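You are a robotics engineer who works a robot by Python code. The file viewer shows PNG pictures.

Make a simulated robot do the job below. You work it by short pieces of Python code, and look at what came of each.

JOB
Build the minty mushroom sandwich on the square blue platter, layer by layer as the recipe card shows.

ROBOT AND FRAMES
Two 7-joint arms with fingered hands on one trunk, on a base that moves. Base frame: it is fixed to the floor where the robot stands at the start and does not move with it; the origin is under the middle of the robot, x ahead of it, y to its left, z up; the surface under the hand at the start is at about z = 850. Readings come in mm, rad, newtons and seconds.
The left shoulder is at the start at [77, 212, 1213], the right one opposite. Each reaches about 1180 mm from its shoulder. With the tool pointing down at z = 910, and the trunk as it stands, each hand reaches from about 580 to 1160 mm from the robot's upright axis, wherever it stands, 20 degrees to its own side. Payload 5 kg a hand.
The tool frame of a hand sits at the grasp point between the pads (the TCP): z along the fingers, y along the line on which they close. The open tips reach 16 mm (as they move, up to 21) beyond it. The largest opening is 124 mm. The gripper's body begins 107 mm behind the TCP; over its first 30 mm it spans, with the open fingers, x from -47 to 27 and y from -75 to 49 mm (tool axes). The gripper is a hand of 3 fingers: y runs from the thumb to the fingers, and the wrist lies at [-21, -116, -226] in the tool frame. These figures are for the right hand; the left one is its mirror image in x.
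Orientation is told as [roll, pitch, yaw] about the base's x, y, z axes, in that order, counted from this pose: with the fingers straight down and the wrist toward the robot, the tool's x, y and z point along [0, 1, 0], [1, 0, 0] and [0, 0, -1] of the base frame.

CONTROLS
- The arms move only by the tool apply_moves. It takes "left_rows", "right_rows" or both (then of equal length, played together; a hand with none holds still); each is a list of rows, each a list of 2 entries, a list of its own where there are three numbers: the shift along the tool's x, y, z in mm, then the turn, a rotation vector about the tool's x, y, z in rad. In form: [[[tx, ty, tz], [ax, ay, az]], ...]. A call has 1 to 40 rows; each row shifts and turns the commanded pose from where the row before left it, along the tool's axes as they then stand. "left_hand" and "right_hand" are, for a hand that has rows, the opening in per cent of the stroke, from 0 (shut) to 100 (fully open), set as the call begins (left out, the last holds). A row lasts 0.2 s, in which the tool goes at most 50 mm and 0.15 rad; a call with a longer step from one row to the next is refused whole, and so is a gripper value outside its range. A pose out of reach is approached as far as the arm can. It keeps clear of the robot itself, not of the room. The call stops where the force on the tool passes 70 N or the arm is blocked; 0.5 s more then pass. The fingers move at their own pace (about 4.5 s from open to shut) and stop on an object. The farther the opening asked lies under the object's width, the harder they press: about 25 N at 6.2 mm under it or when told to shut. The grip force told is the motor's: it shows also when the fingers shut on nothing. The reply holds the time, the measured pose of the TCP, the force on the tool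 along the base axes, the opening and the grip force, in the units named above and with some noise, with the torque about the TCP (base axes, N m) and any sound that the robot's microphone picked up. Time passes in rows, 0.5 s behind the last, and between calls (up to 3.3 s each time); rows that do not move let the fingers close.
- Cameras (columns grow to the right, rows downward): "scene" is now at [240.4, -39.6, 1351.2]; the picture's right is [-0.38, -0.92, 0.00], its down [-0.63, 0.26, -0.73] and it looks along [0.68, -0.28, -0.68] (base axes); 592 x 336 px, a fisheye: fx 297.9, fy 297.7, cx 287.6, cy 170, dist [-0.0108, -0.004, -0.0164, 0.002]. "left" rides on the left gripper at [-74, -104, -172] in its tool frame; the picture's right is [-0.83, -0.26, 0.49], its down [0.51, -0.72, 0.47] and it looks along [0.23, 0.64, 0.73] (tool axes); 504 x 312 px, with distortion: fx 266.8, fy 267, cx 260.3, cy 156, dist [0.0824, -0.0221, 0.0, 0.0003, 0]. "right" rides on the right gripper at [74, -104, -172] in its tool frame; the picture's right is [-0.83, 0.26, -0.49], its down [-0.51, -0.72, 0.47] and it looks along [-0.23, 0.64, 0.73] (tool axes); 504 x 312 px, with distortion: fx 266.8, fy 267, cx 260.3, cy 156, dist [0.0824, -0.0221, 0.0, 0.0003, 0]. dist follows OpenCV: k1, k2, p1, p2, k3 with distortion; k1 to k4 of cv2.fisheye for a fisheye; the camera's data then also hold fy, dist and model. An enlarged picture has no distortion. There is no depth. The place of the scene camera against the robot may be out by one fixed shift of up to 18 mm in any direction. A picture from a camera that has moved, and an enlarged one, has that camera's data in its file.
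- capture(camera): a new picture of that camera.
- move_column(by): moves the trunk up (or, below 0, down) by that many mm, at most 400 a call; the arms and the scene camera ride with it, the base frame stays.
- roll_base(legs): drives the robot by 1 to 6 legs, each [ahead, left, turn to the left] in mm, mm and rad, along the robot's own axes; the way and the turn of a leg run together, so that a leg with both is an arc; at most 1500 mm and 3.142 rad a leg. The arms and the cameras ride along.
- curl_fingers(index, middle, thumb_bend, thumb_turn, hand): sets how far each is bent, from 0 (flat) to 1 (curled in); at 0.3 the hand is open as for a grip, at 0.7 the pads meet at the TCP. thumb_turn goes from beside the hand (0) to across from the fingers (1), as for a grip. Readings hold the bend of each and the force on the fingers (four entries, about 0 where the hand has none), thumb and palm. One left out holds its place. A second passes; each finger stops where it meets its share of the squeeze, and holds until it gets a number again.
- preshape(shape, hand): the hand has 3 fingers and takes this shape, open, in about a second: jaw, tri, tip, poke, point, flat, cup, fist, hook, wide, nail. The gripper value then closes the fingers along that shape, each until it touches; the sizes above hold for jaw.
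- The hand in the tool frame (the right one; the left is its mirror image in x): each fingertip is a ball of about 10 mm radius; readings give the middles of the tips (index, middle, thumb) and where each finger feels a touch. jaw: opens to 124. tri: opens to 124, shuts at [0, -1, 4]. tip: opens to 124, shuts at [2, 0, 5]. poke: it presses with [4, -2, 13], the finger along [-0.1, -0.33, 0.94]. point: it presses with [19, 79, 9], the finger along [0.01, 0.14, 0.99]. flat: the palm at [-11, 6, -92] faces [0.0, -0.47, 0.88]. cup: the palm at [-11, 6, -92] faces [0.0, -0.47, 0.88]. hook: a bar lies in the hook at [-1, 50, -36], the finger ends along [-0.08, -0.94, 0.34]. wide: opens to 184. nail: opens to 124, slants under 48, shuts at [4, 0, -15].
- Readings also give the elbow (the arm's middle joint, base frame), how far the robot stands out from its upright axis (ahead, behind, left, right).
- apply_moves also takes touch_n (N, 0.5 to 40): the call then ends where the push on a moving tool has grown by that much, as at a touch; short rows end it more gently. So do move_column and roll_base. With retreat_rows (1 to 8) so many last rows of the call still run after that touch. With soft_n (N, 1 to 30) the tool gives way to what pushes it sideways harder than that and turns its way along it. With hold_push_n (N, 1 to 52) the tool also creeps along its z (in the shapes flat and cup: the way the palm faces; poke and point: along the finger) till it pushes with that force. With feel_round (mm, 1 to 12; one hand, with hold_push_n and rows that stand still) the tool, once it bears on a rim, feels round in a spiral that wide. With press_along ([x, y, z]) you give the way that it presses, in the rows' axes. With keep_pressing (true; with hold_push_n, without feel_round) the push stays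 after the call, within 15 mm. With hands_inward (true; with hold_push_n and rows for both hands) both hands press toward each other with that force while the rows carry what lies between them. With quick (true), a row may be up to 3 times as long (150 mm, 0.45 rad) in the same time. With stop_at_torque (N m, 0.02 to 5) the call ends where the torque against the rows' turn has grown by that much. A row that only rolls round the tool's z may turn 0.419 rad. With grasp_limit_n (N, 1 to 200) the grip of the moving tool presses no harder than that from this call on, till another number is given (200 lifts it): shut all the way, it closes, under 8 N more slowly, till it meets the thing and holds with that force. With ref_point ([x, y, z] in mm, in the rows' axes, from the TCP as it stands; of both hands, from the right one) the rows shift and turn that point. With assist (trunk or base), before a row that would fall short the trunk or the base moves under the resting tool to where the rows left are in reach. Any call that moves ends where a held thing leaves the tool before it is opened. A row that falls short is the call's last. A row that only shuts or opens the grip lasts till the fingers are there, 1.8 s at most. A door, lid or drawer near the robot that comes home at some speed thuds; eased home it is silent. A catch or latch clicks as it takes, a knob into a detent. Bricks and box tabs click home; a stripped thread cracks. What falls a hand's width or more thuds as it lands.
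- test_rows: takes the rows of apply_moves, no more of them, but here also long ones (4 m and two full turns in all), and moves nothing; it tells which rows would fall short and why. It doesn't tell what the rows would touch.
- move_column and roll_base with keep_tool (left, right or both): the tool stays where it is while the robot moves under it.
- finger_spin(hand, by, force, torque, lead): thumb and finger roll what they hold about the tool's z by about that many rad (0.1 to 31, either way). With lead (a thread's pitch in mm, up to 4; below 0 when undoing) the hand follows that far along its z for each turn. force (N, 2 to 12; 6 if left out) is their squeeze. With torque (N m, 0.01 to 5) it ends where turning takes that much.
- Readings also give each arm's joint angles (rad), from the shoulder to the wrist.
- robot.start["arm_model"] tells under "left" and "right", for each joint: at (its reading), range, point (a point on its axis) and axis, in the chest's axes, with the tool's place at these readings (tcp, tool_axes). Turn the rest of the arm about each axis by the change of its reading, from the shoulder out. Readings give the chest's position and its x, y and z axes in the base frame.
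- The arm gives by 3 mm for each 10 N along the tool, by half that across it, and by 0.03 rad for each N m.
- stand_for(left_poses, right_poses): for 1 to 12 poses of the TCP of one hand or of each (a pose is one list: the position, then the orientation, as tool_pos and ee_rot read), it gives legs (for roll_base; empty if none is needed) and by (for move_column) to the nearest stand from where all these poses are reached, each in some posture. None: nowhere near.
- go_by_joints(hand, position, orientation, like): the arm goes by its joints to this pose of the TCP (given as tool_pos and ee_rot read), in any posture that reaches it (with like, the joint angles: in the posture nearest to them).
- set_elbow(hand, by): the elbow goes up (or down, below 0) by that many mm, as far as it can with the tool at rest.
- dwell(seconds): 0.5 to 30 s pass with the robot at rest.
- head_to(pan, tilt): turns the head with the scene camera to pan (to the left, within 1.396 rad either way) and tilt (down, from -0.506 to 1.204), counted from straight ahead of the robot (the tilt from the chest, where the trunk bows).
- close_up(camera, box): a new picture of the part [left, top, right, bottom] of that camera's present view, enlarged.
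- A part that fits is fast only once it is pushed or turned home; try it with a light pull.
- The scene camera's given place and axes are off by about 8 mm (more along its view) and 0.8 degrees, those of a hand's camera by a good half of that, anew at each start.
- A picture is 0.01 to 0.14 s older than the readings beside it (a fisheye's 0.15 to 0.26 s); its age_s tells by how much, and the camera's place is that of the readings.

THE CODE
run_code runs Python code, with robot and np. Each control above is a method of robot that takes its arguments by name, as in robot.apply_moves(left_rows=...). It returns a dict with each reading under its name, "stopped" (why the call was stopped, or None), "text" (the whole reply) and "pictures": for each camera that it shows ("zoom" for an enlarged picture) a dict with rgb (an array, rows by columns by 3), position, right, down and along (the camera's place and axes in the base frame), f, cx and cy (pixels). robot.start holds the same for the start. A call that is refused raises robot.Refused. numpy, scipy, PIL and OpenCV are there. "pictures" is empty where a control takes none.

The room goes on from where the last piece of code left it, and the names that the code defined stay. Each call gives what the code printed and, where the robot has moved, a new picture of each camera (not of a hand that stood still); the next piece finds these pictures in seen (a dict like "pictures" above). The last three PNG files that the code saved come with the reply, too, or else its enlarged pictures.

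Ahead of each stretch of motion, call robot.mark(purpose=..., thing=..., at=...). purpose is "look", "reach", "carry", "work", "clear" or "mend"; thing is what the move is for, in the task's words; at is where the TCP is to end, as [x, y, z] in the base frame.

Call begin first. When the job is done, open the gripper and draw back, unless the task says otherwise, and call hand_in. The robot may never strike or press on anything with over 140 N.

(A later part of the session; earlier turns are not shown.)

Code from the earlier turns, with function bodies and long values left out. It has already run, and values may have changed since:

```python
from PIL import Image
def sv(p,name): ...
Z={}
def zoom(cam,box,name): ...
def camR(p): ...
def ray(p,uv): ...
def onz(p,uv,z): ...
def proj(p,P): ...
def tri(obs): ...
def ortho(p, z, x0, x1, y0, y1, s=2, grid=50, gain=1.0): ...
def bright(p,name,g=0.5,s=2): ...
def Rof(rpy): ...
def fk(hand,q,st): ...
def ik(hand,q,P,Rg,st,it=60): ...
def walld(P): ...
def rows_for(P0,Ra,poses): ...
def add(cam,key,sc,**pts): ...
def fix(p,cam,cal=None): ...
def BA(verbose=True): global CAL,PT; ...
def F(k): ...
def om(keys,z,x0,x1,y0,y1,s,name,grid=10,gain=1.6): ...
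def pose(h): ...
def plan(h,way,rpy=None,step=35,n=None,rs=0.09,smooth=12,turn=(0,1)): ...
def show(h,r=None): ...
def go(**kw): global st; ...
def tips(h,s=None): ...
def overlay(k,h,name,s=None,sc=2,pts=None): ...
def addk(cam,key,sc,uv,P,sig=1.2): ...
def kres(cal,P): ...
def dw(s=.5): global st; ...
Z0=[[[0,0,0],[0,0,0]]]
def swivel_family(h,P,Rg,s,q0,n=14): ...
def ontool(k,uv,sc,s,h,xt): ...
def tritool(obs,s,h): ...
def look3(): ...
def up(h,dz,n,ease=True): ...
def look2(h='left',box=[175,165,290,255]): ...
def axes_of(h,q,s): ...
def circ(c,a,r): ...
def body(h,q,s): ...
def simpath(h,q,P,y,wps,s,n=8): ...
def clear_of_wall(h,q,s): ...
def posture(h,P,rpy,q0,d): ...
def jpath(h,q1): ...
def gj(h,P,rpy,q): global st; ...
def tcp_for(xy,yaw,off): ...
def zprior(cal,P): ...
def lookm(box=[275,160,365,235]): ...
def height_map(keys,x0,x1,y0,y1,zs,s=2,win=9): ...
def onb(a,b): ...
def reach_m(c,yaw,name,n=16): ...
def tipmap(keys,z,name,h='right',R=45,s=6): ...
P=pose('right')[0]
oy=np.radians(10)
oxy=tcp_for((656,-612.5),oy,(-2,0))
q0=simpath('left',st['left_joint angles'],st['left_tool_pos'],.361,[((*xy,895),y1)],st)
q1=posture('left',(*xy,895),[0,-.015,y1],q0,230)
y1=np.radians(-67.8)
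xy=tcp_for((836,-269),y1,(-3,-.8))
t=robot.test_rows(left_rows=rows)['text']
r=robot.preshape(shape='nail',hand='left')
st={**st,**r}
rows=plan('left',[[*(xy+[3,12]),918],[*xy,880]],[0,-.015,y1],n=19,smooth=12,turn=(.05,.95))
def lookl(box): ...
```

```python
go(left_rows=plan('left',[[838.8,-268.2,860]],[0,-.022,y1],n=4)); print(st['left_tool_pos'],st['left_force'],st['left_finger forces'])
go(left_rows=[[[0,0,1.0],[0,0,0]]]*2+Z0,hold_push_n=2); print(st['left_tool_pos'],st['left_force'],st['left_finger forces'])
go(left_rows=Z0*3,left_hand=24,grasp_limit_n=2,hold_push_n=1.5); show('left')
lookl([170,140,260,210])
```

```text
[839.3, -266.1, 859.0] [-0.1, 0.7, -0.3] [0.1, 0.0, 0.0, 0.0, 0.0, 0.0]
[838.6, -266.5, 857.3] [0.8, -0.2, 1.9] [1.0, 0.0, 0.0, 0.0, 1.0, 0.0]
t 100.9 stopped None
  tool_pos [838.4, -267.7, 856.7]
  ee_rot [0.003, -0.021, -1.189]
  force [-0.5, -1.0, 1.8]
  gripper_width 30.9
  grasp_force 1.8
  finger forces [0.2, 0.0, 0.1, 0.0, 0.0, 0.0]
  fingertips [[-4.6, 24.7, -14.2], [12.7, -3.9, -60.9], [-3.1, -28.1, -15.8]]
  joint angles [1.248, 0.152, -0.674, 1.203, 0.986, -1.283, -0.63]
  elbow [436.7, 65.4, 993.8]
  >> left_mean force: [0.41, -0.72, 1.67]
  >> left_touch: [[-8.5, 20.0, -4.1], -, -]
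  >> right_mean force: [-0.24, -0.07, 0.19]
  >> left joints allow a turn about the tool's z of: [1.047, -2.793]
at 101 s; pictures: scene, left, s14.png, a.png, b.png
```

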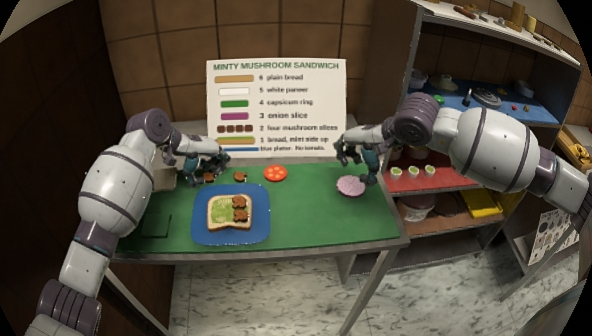

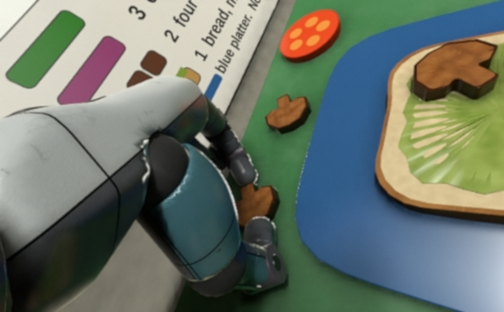

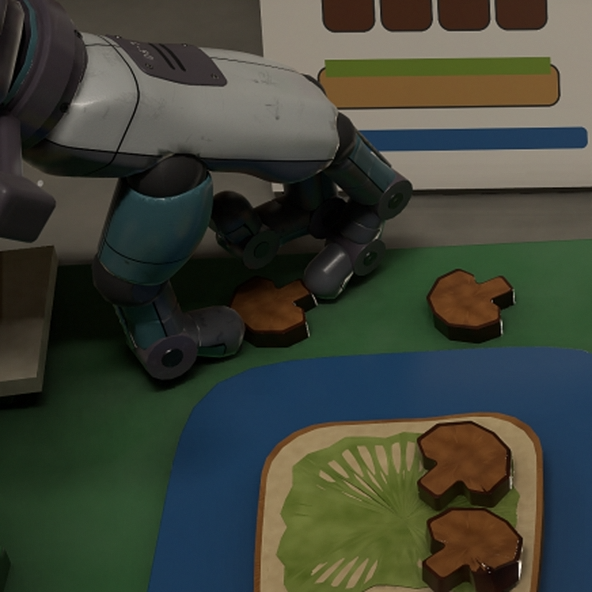

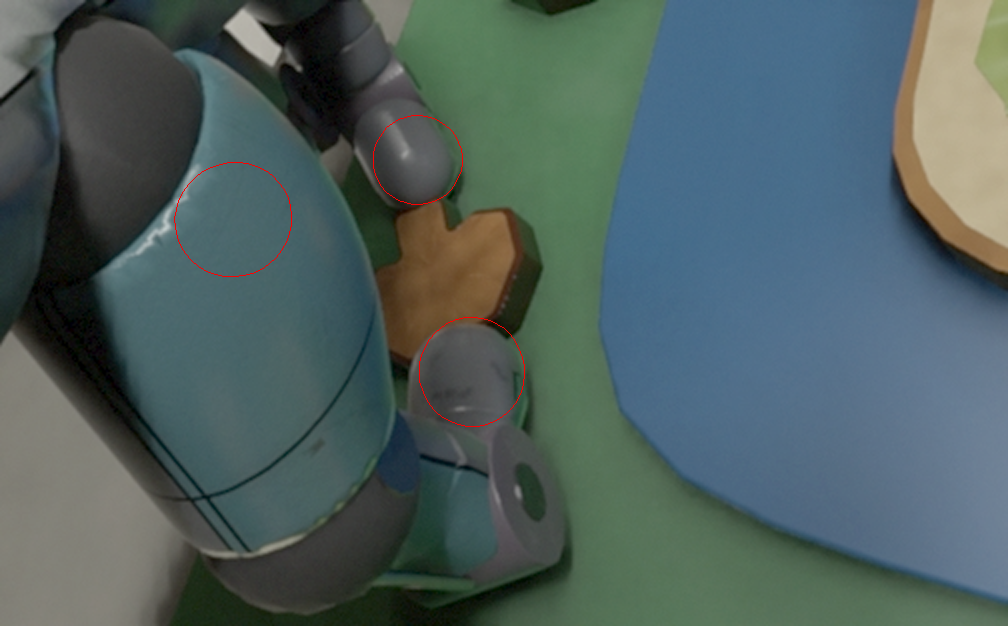

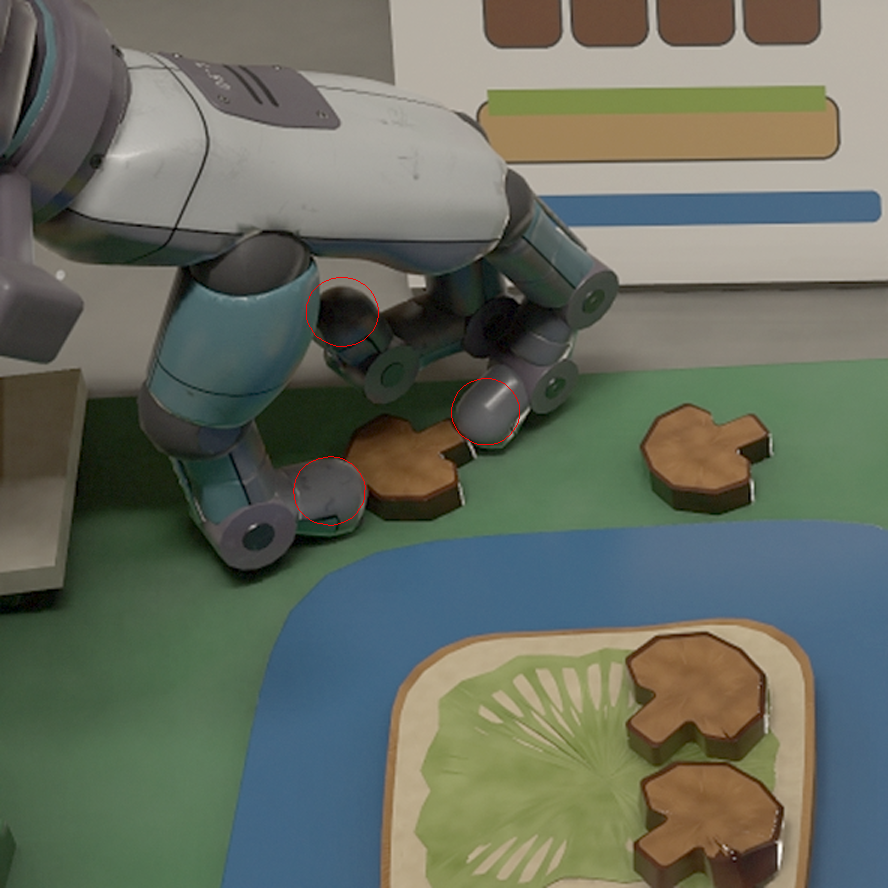

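```python
robot.mark(purpose='carry',thing='mushroom slice 3 of 4',at=[*map(float,onb(-22,23)),886])
go(left_rows=up('left',20,4)); show('left'); lookl([170,140,260,210])
```

```text
t 102.0 stopped stopped in row 4 (left hand): the held thing left the tool; the commanded pose is now the measured one
  tool_pos [837.8, -265.5, 877.0]
  ee_rot [0.003, -0.021, -1.189]
  force [0.9, 0.0, 0.7]
  gripper_width 29.7
  grasp_force 0.0
  finger forces [0.0, 0.1, 0.0, 0.0, 0.1, 0.0]
  fingertips [[-4.6, 24.7, -14.2], [12.1, -3.6, -56.5], [-3.0, -26.3, -16.1]]
  joint angles [1.262, 0.155, -0.668, 1.223, 0.988, -1.307, -0.611]
  elbow [438.3, 67.9, 1000.0]
  >> left joints allow a turn about the tool's z of: [1.222, -2.793]
  >> stopped in row 4 (left hand): the held thing left the tool; the commanded pose is now the measured one
at 102 s; pictures: scene, left, s14.png, a.png, b.png
```

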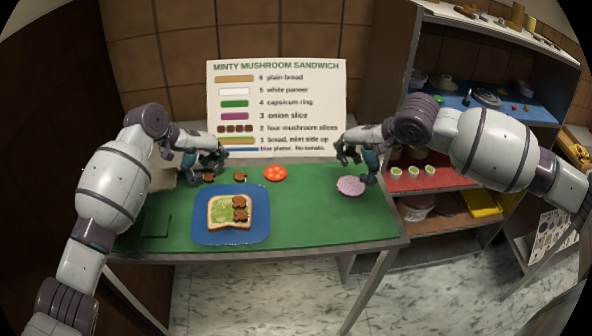

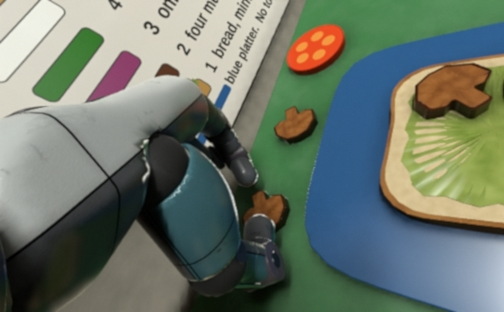

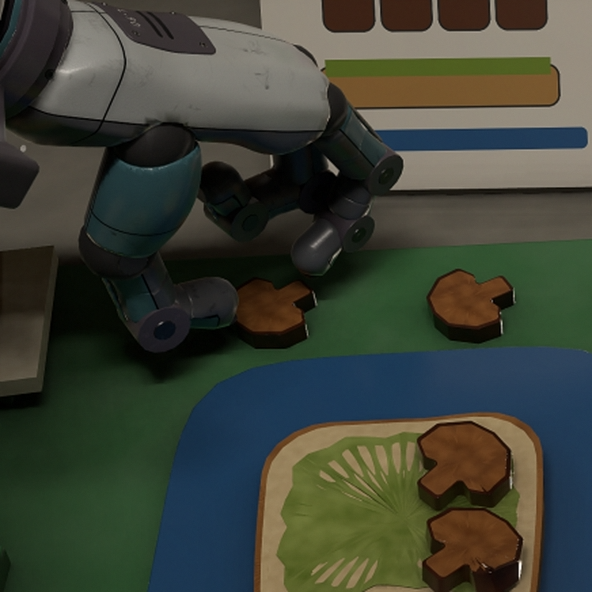

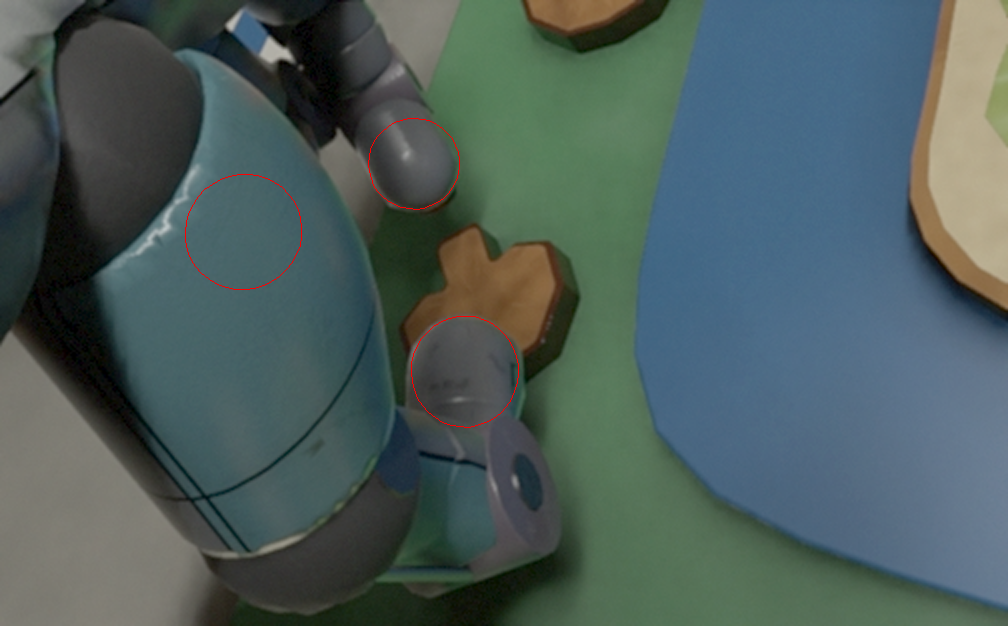

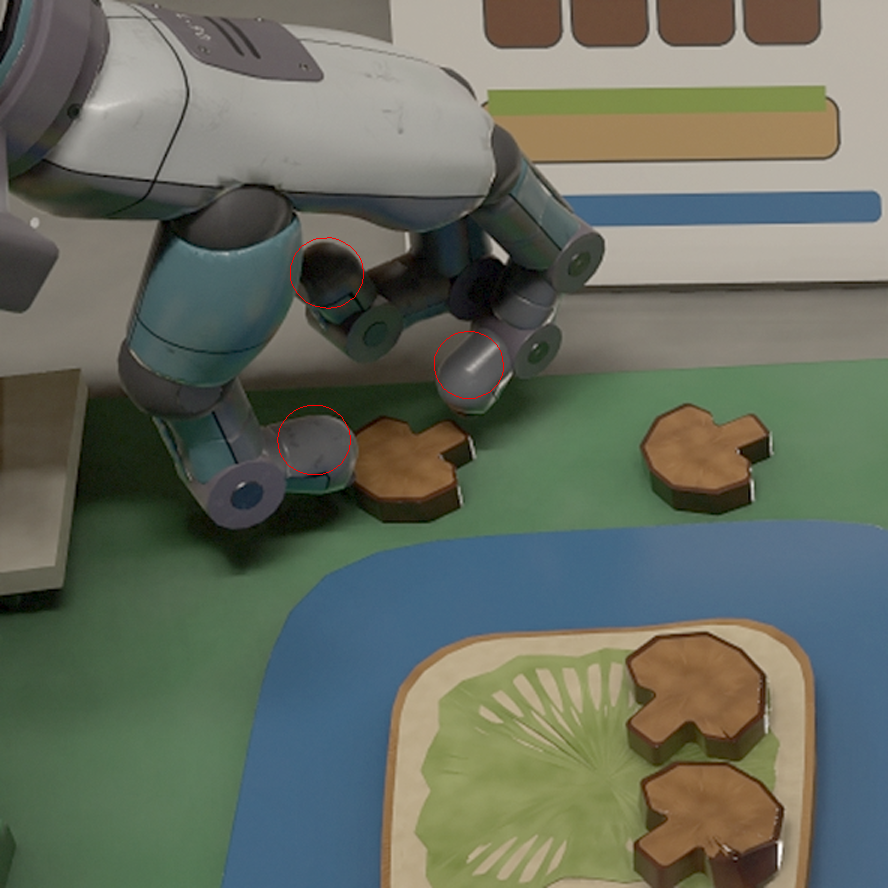

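```python
robot.mark(purpose='mend',thing='mushroom slice 3 of 4 (grip anew)',at=[838,-267,857])
go(left_rows=plan('left',[[838,-267.3,859.5]],[0,-.025,y1],n=5),left_hand=38); print(st['left_tool_pos'],st['left_force'],st['left_finger forces'],st['left_gripper_width'])
lookl([170,140,260,210]); tipmap(['s14','l14'],869.3,'c','left')
go(left_rows=[[[0,0,.9],[0,0,0]]]*2+Z0,hold_push_n=2.5); print(st['left_tool_pos'],st['left_force'],st['left_finger forces'])
go(left_rows=Z0*3,left_hand=19,grasp_limit_n=2.5,hold_push_n=2.5); show('left')
lookl([170,140,260,210]); Image.open('c.png').save('d.png')
```

```text
[839.0, -268.9, 859.2] [0.7, 0.0, 0.0] [0.0, 0.0, 0.1, 0.1, 0.1, 0.2] 48.6
[838.5, -267.9, 857.2] [-0.1, -0.2, 3.7] [1.9, 0.1, 0.1, 0.0, 1.9, 0.0]
t 105.7 stopped None
  tool_pos [838.4, -268.4, 856.9]
  ee_rot [-0.003, -0.024, -1.179]
  force [-0.1, -0.2, 1.8]
  gripper_width 30.0
  grasp_force 2.5
  finger forces [0.5, 0.0, 0.0, 0.0, 0.0, 0.0]
  fingertips [[-4.3, 23.4, -14.5], [12.9, -4.3, -61.4], [-2.5, -26.5, -17.6]]
  joint angles [1.244, 0.148, -0.668, 1.201, 0.984, -1.279, -0.623]
  elbow [433.8, 64.8, 991.9]
  >> left_mean force: [0.15, -1.19, 1.66]
  >> left_touch: [[-9.0, 17.9, -4.0], -, -]
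  >> right_mean force: [-0.19, 0.03, -0.07]
  >> left joints allow a turn about the tool's z of: [1.047, -2.793]
at 106 s; pictures: scene, left, a.png, b.png, d.png
```

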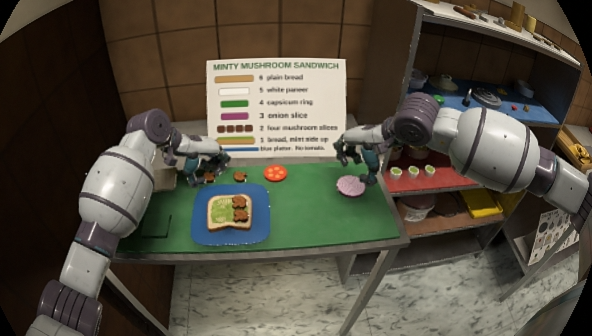

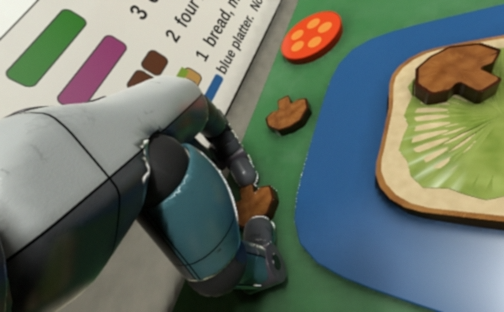

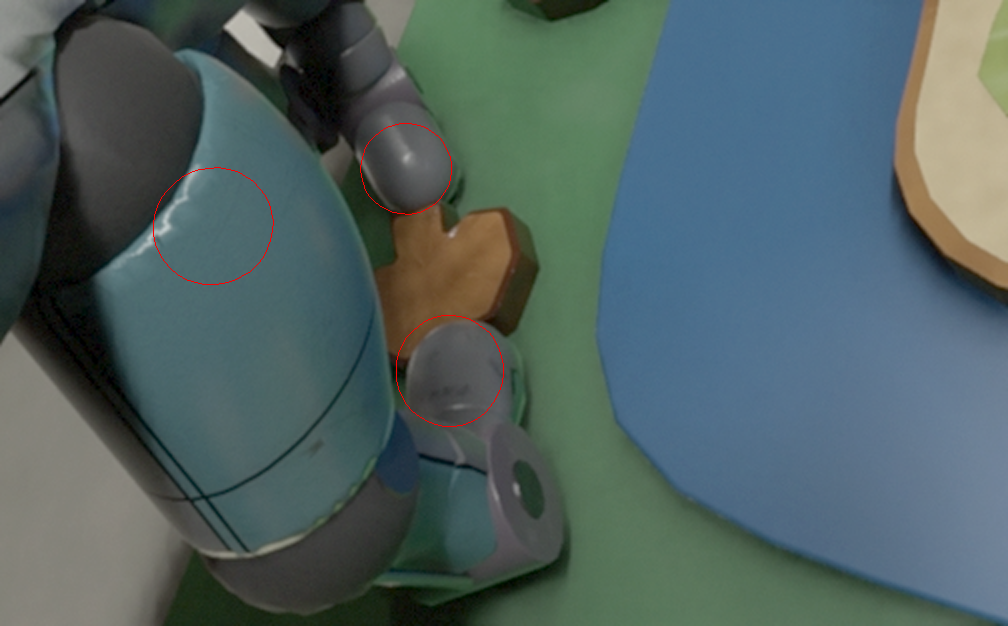

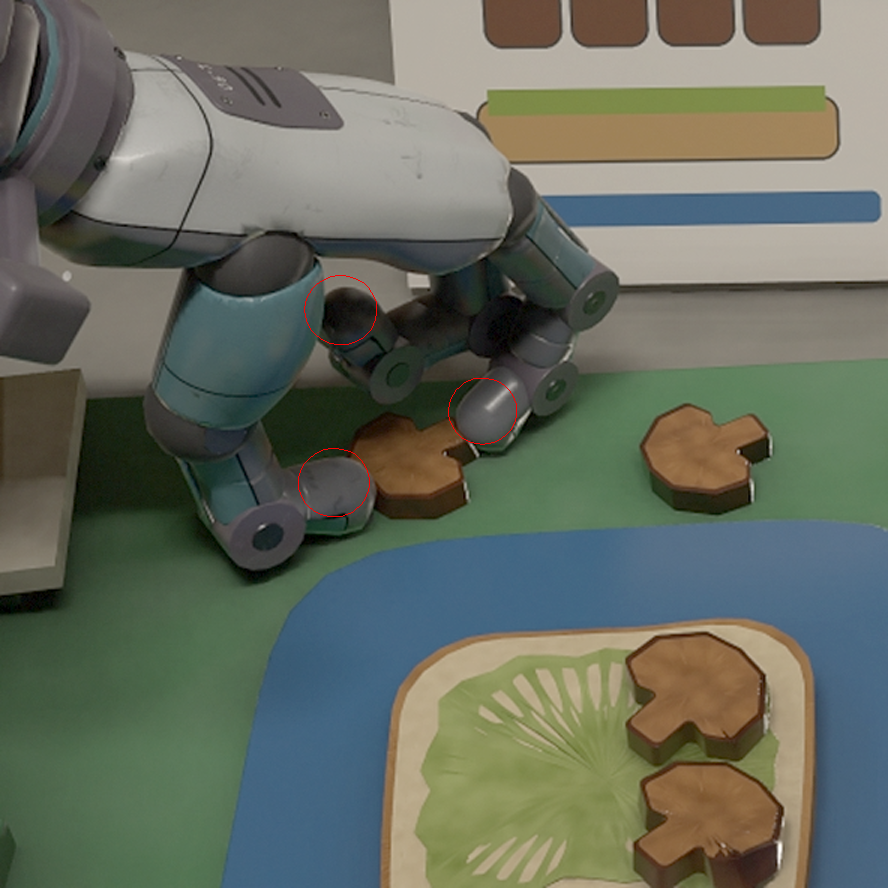

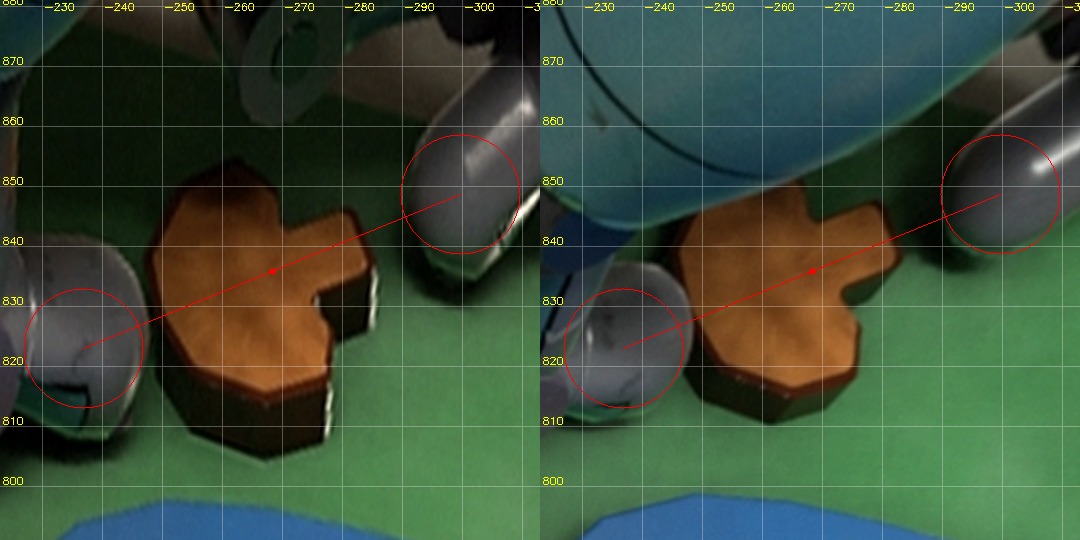

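```python
robot.mark(purpose='carry',thing='mushroom slice 3 of 4',at=[*map(float,onb(-22,23)),886])
go(left_rows=up('left',22,6)); show('left'); lookl([170,140,260,210])
```

```text
t 107.4 stopped None
  tool_pos [838.8, -267.0, 877.6]
  ee_rot [-0.003, -0.024, -1.179]
  force [-1.2, -0.6, -0.9]
  gripper_width 25.4
  grasp_force 2.7
  finger forces [0.0, 0.0, 0.1, 0.0, 0.0, 0.0]
  fingertips [[-4.8, 22.2, -14.3], [11.7, -3.6, -62.4], [-3.7, -24.6, -16.6]]
  joint angles [1.26, 0.154, -0.663, 1.223, 0.988, -1.307, -0.602]
  elbow [439.7, 67.9, 998.3]
  >> left joints allow a turn about the tool's z of: [1.222, -2.618]
at 107 s; pictures: scene, left, s14.png, a.png, b.png
```

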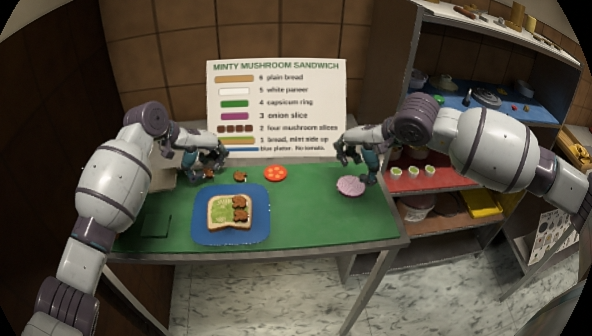

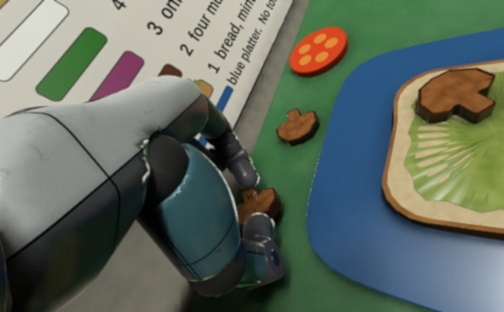

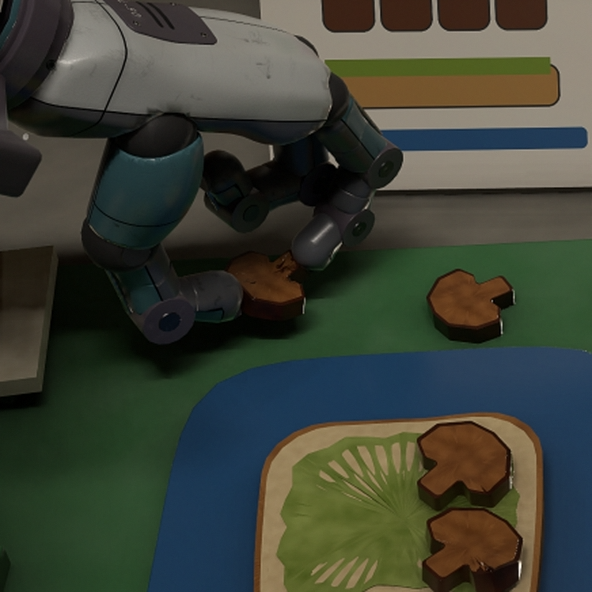

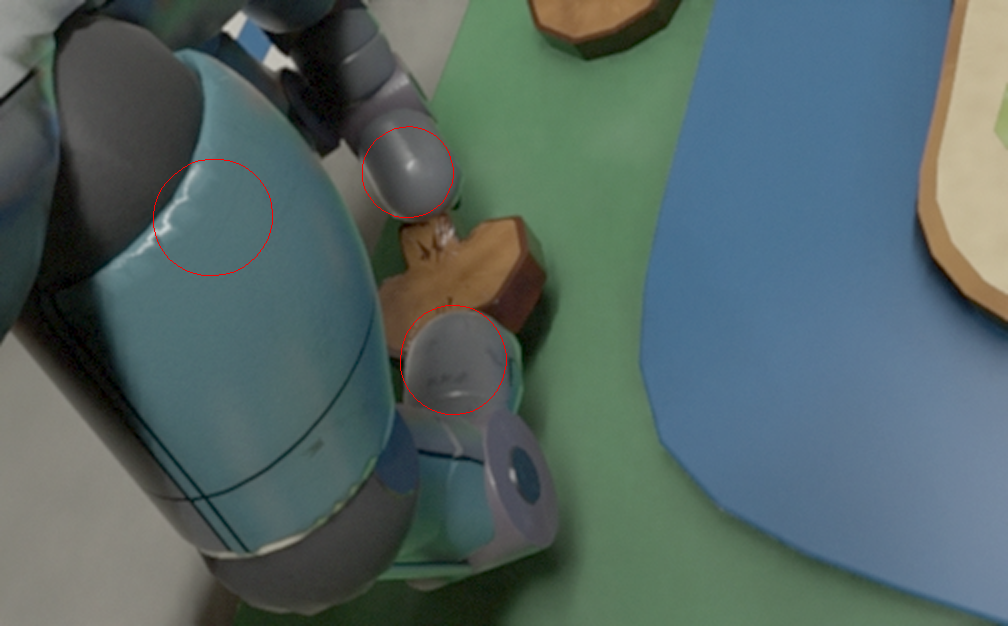

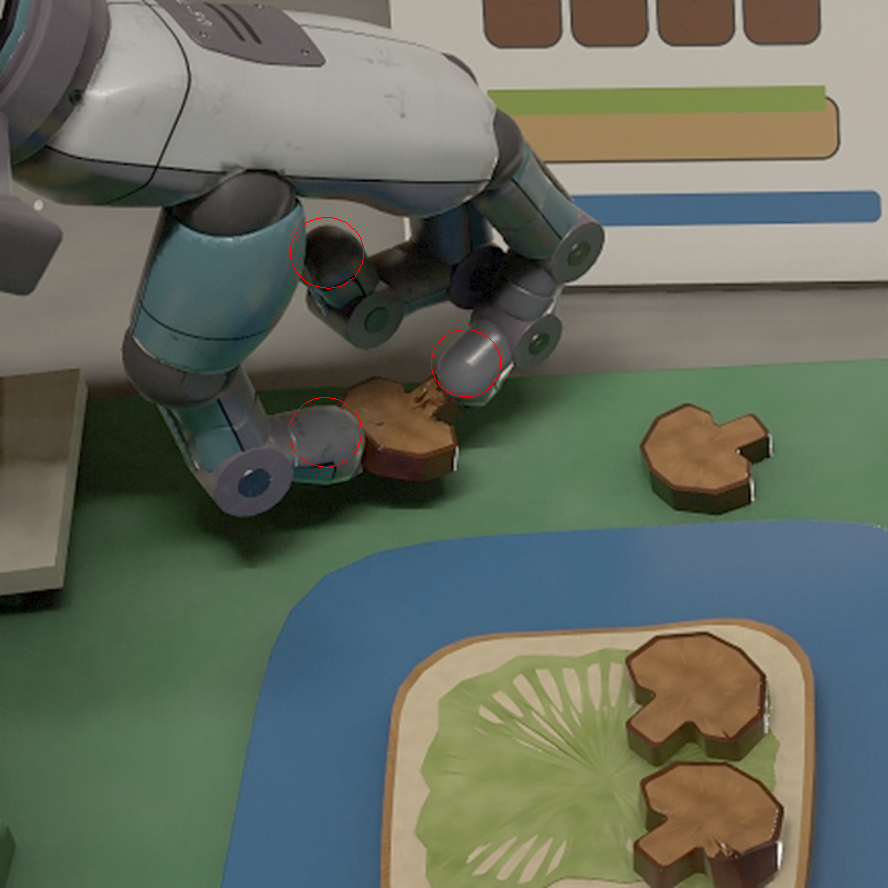

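```python
yaw=np.radians(-45); xy=tcp_for(onb(-22,23),yaw,(-3.5,-.5)); P=pose('left')[0]
rows=plan('left',[[P[0]-5,P[1],913],[*xy,912],[*xy,890]],[0,-.022,yaw],n=13,smooth=11,turn=(.1,.85))
go(left_rows=rows); print(xy); show('left'); print(walld(st['left_elbow'])); lookl([175,165,275,250])
```

```text
[ 671.533 -261.463]
t 108.6 stopped stopped in row 3 (left hand): the held thing left the tool; the commanded pose is now the measured one
  tool_pos [833.4, -268.7, 901.9]
  ee_rot [0.001, -0.027, -1.157]
  force [0.1, 0.3, -0.2]
  gripper_width 23.8
  grasp_force 0.0
  finger forces [0.1, 0.1, 0.0, 0.1, 0.0, 0.1]
  fingertips [[-4.7, 20.7, -15.3], [12.3, -3.7, -55.6], [-2.9, -23.0, -16.7]]
  joint angles [1.265, 0.164, -0.658, 1.281, 0.972, -1.335, -0.539]
  elbow [441.2, 74.5, 1000.6]
  >> left joints allow a turn about the tool's z of: [1.222, -2.618]
  >> stopped in row 3 (left hand): the held thing left the tool; the commanded pose is now the measured one
150.39406121526096
at 109 s; pictures: scene, left, s14.png, a.png, b.png
```

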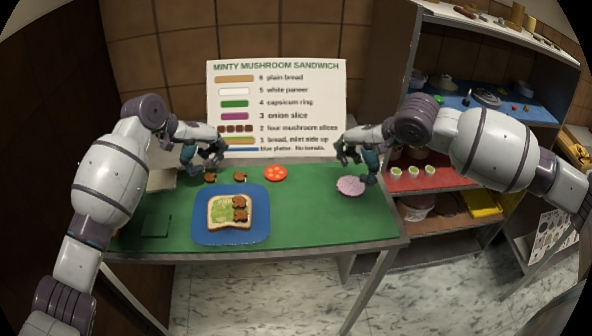

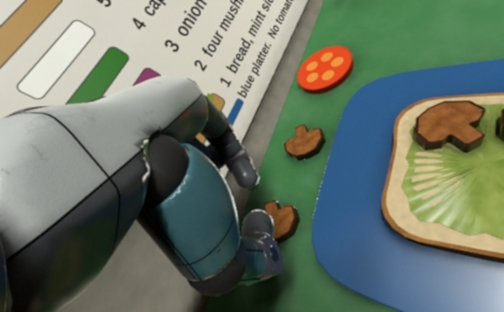

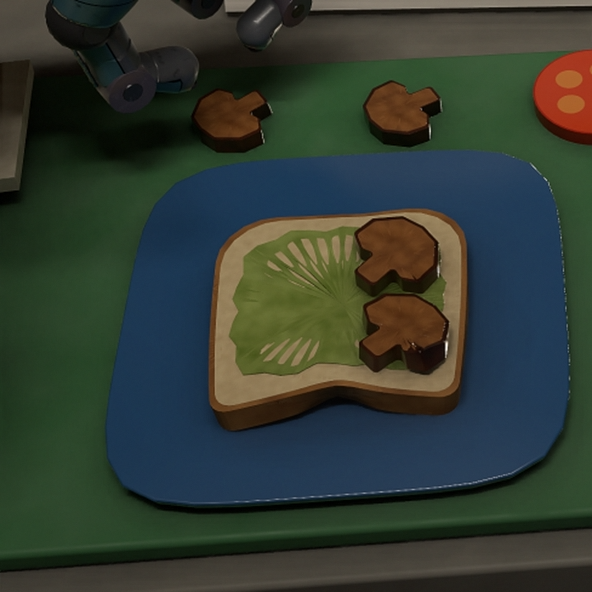

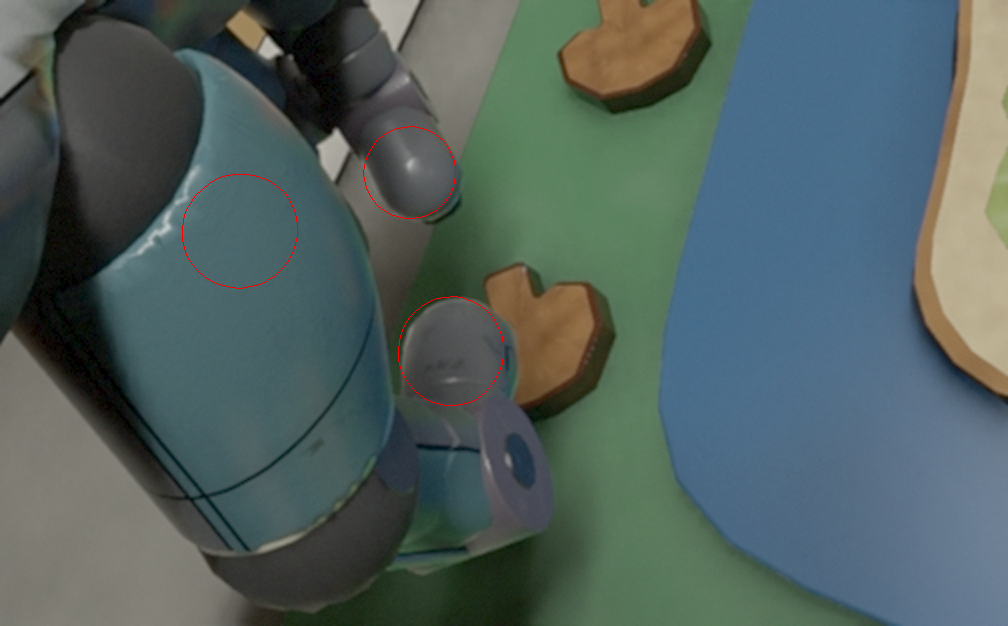

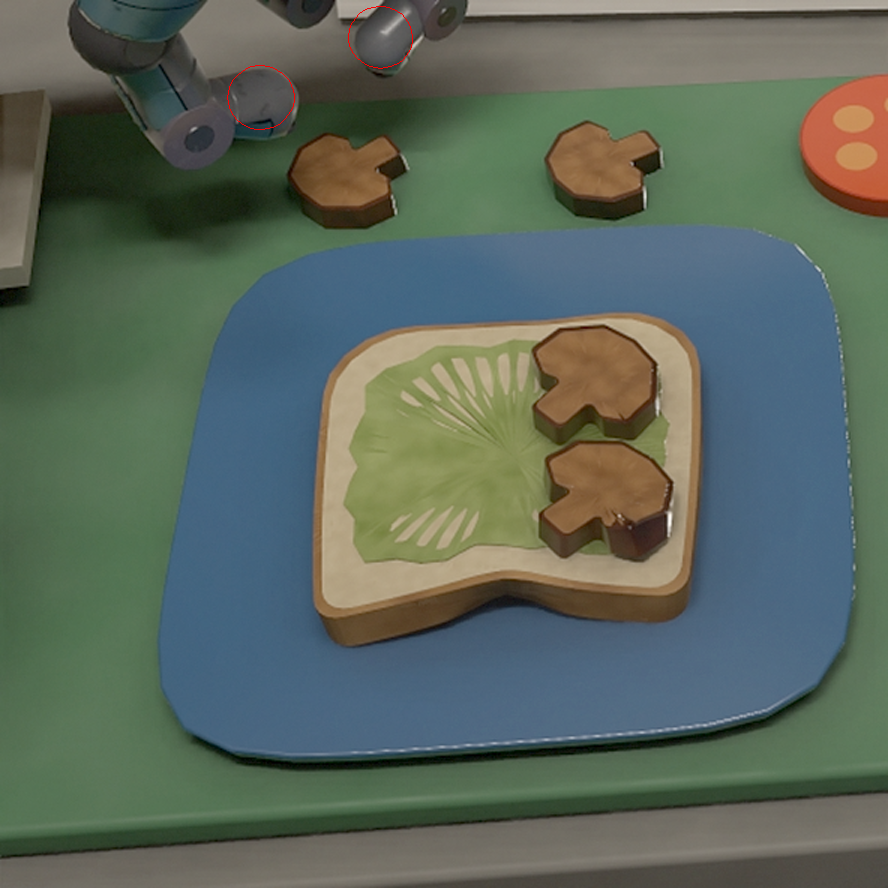

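```python
om(['s14','l14'],869.3,795,870,-305,-230,7,'c')
```

```text
at 109 s; pictures: c.png
```

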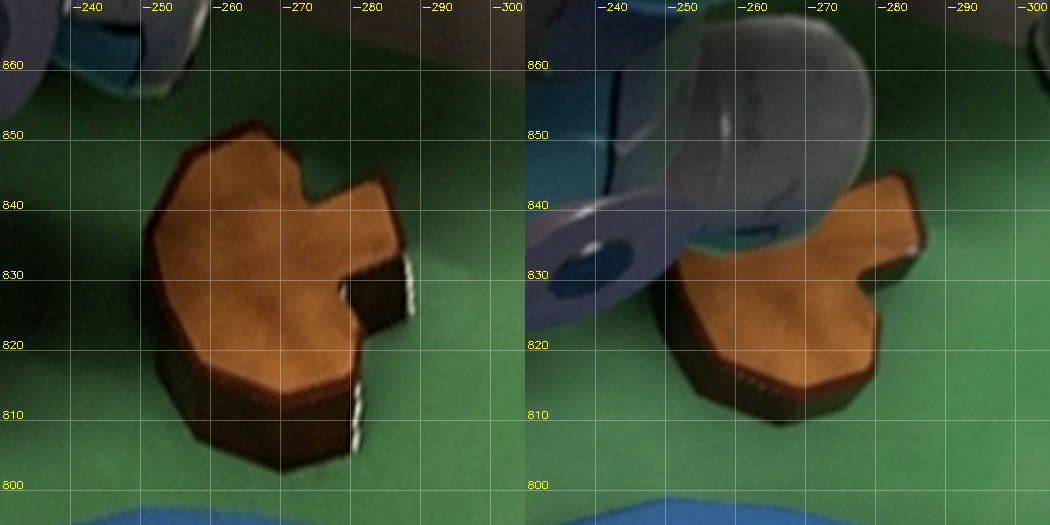

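```python
y1=np.radians(-117); xy=tcp_for((833,-268),y1,(-3.3,-.8))
rows=plan('left',[[*xy,885],[*xy,859.5]],[0,-.025,y1],n=12,smooth=5,turn=(0,.8))
t=robot.test_rows(left_rows=rows)['text']; print(t, max(np.linalg.norm(r[1]) for r in rows)); assert t.startswith('every row')
robot.mark(purpose='mend',thing='mushroom slice 3 of 4 (grip anew across the cap)',at=[*map(float,xy),857])
go(left_rows=rows,left_hand=38); print(xy); show('left'); print(walld(st['left_elbow']))
lookl([170,140,260,210]); tipmap(['s14','l14'],869.3,'c','left')
```

```text
every row is in reach
left fingertips at the last pose, as now bent (base frame): [[822.0, -286.0, 875.0], [849.0, -270.0, 915.0], [843.0, -247.0, 876.0]] 0.13725084263225695
[ 835.577 -270.211]
t 111.2 stopped None
  tool_pos [834.6, -269.2, 858.2]
  ee_rot [0.002, -0.022, -2.038]
  force [0.2, -0.4, -0.2]
  gripper_width 47.1
  grasp_force 0.0
  finger forces [0.1, 0.0, 0.0, 0.0, 0.0, 0.0]
  fingertips [[-2.8, 33.5, -14.6], [12.3, -3.7, -55.6], [-3.4, -34.4, -17.3]]
  joint angles [1.489, -0.007, -0.726, 0.656, 1.297, -1.634, -1.581]
  elbow [496.7, -14.0, 1094.3]
  >> left joints allow a turn about the tool's z of: [0.175, -3.665]
220.16042178512137
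at 111 s; pictures: scene, left, a.png, b.png, c.png
```

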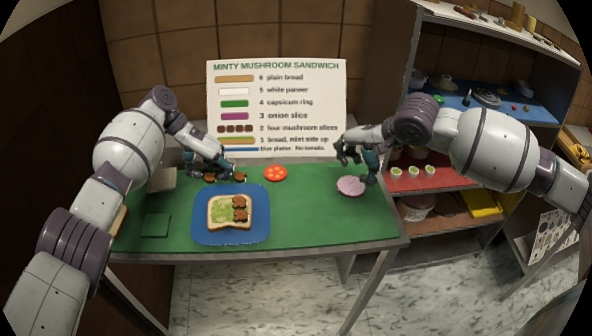

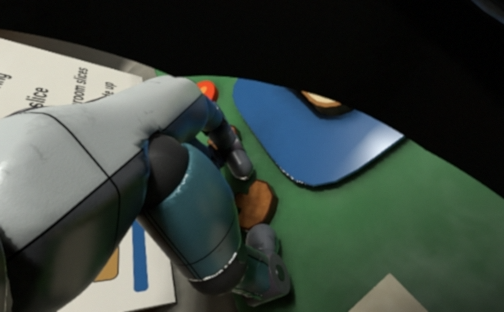

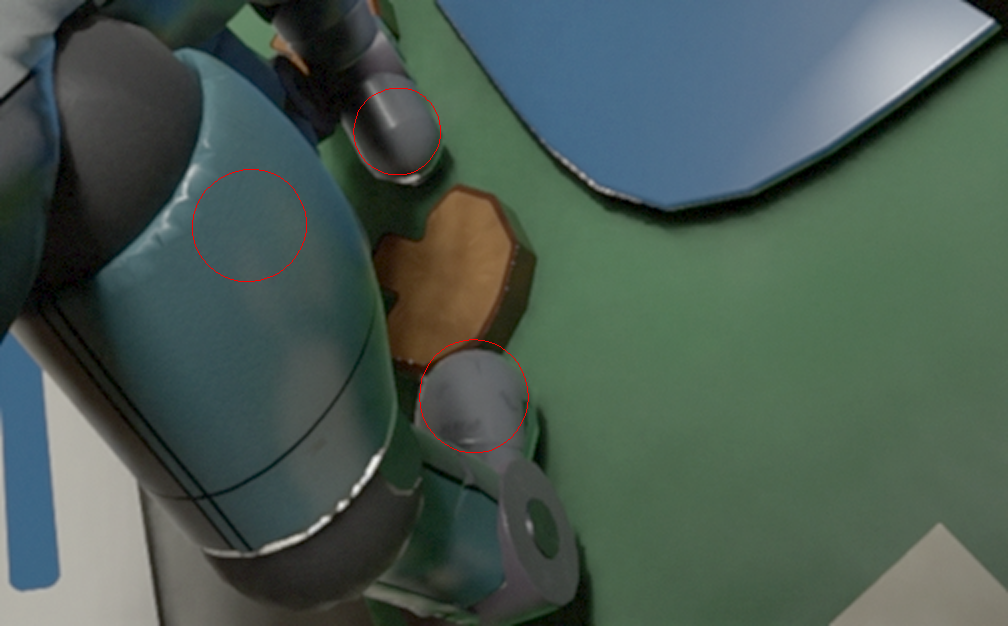

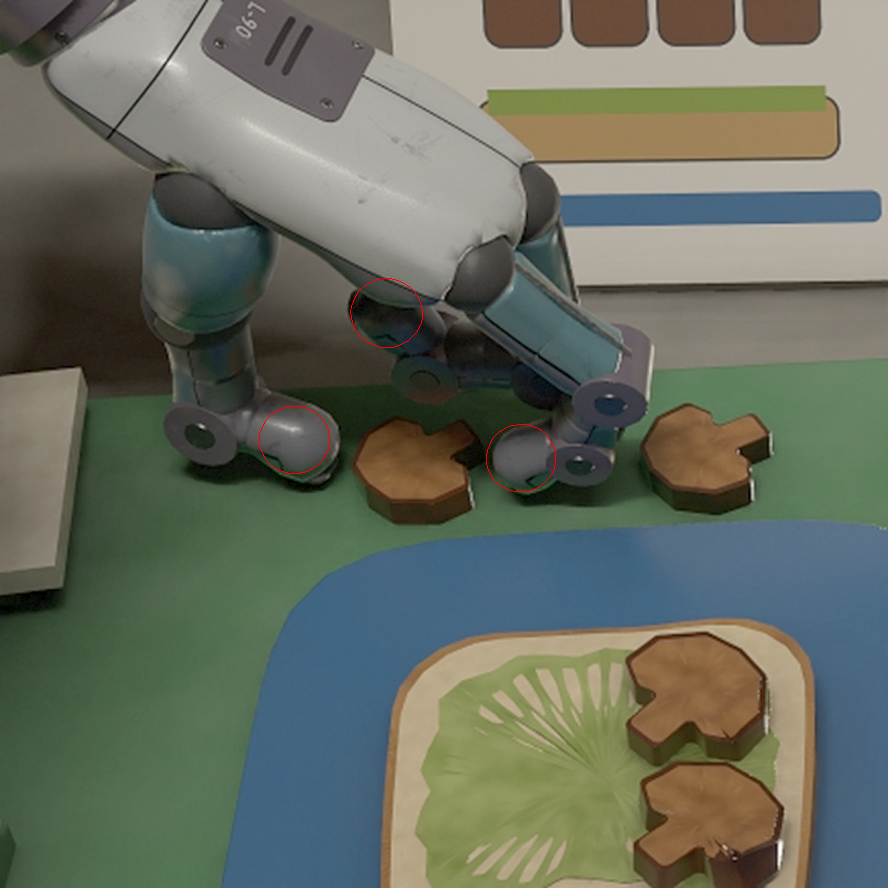

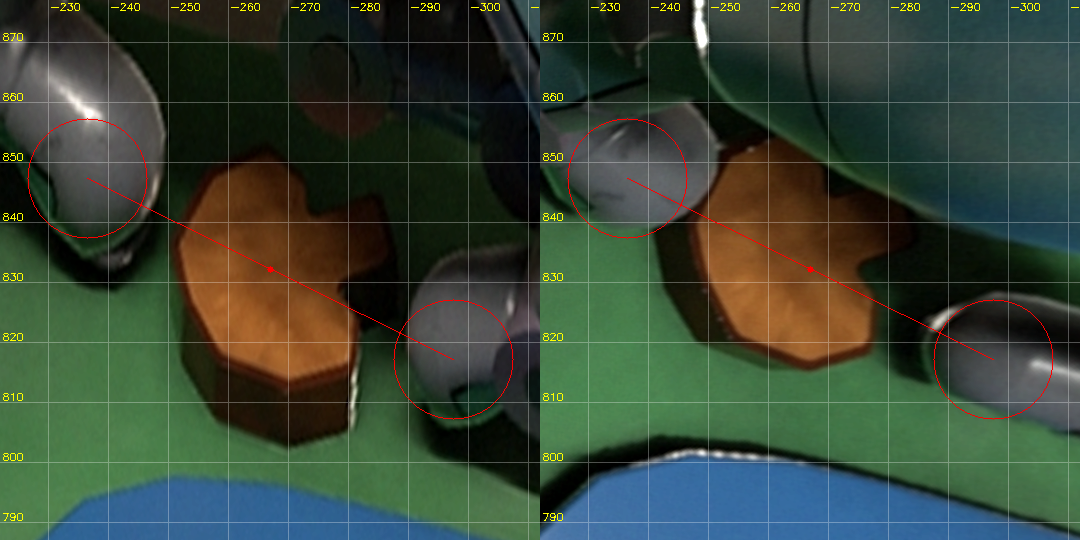

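```python
go(left_rows=[[[.6,0,.6],[0,0,0]]]*2+Z0,hold_push_n=2.5); print(st['left_tool_pos'],st['left_force'],st['left_finger forces'])
go(left_rows=Z0*3,left_hand=12,grasp_limit_n=2,hold_push_n=2.5); show('left')
robot.mark(purpose='carry',thing='mushroom slice 3 of 4',at=[*map(float,onb(-22,23)),888])
go(left_rows=up('left',24,6)); show('left'); lookl([170,140,260,210])
```

```text
[835.3, -269.4, 856.4] [0.1, -0.9, 2.5] [2.1, 0.1, 0.0, 0.0, 0.9, 0.1]
t 113.7 stopped None
  tool_pos [835.3, -270.3, 856.5]
  ee_rot [0.002, -0.022, -2.038]
  force [0.6, -1.3, 2.2]
  gripper_width 27.2
  grasp_force 2.0
  finger forces [0.8, 0.0, 0.0, 0.0, 0.1, 0.0]
  fingertips [[-5.5, 21.3, -14.6], [11.5, -4.3, -61.4], [-3.4, -26.8, -17.4]]
  joint angles [1.494, -0.014, -0.724, 0.639, 1.295, -1.628, -1.592]
  elbow [494.6, -13.0, 1093.3]
  >> left_mean force: [-0.08, -1.58, 2.71]
  >> left_touch: [[-9.6, 14.7, -3.8], -, -]
  >> right_mean force: [0.05, 0.23, 0.2]
  >> left joints allow a turn about the tool's z of: [0.175, -3.665]
t 114.9 stopped stopped in row 5 (left hand): the held thing left the tool; the commanded pose is now the measured one
  tool_pos [836.0, -269.9, 876.6]
  ee_rot [0.004, -0.021, -2.039]
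  force [-1.0, 0.7, -0.1]
  gripper_width 21.6
  grasp_force 0.1
  finger forces [0.0, 0.1, 0.1, 0.1, 0.1, 0.0]
  fingertips [[-5.5, 17.8, -13.9], [11.9, -4.1, -57.1], [-3.0, -24.7, -16.2]]
  joint angles [1.499, -0.003, -0.717, 0.677, 1.297, -1.649, -1.56]
  elbow [498.1, -9.2, 1095.7]
  >> left joints allow a turn about the tool's z of: [0.175, -3.491]
  >> stopped in row 5 (left hand): the held thing left the tool; the commanded pose is now the measured one
at 115 s; pictures: scene, left, s14.png, a.png, b.png
```

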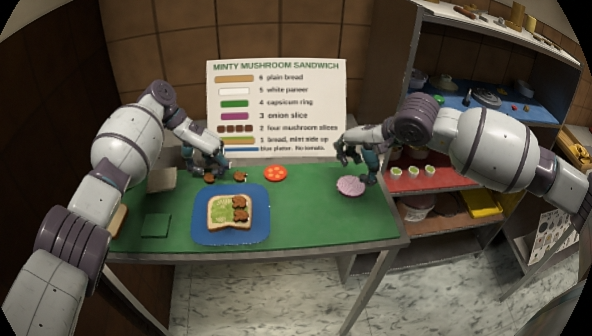

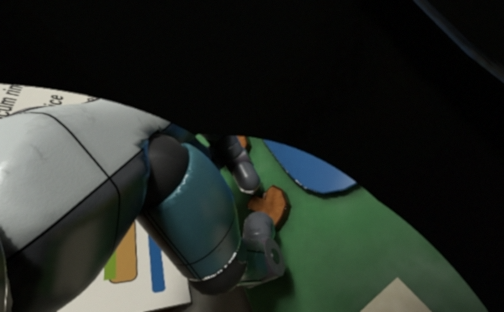

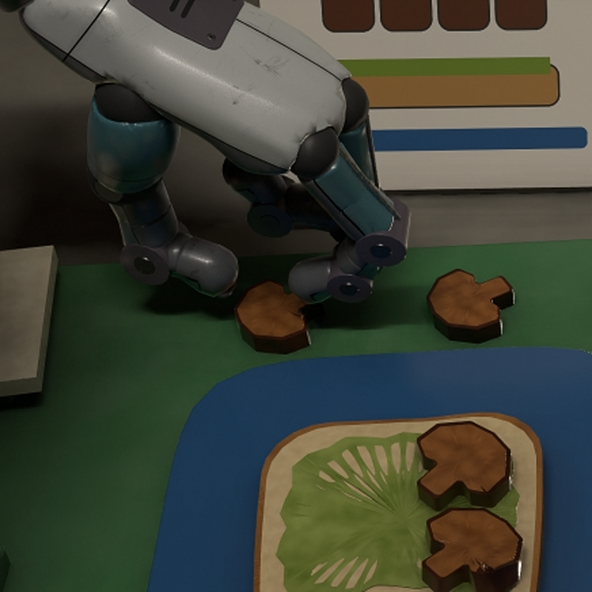

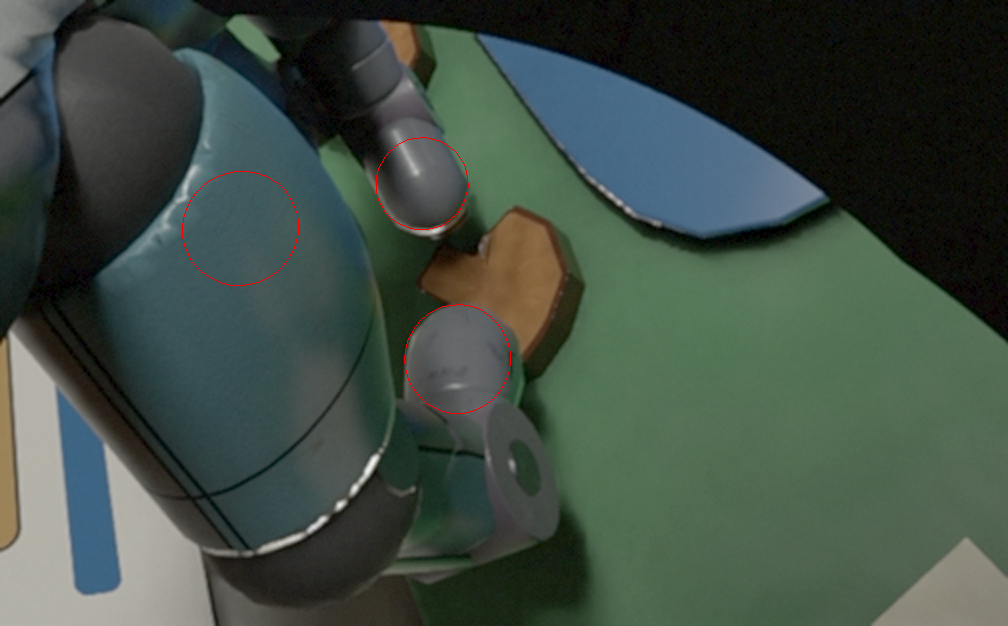

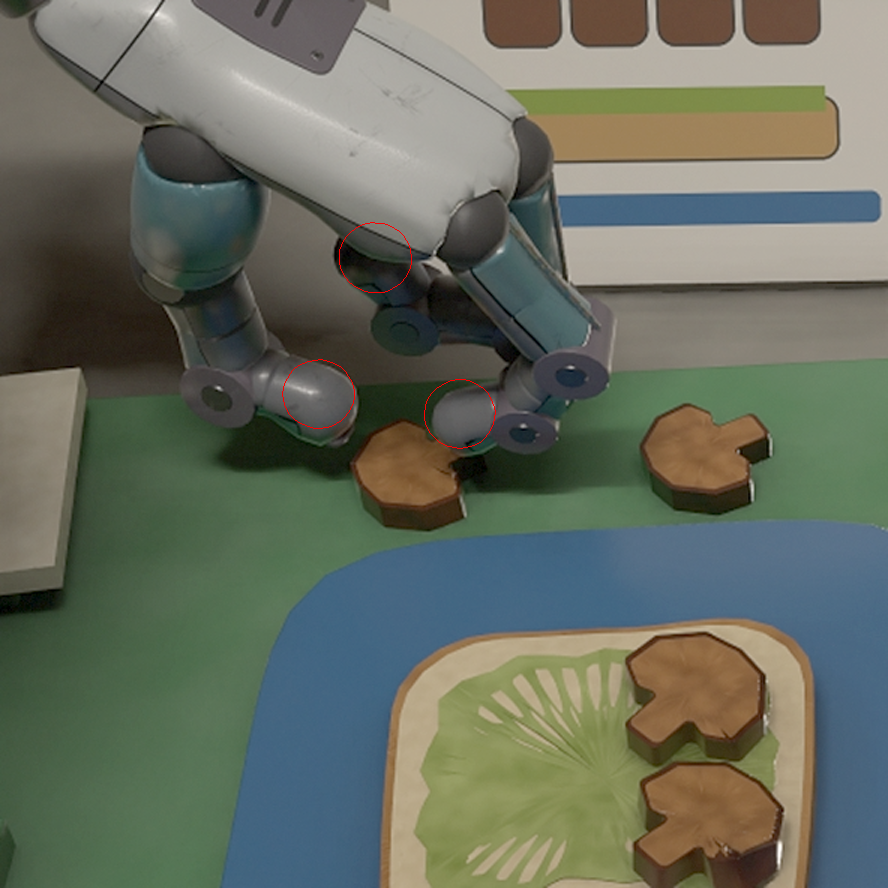

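```python
zoom('scene',[185,150,240,195],'s17'); zoom('left',[215,160,305,250],'l17')
bright(Z['s17'],'a.png',.45,1.6); bright(Z['l17'],'b.png',.5,2)
tipmap(['s17','l17'],869.3,'c','left')
```

```text
at 115 s; pictures: a.png, b.png, c.png
```

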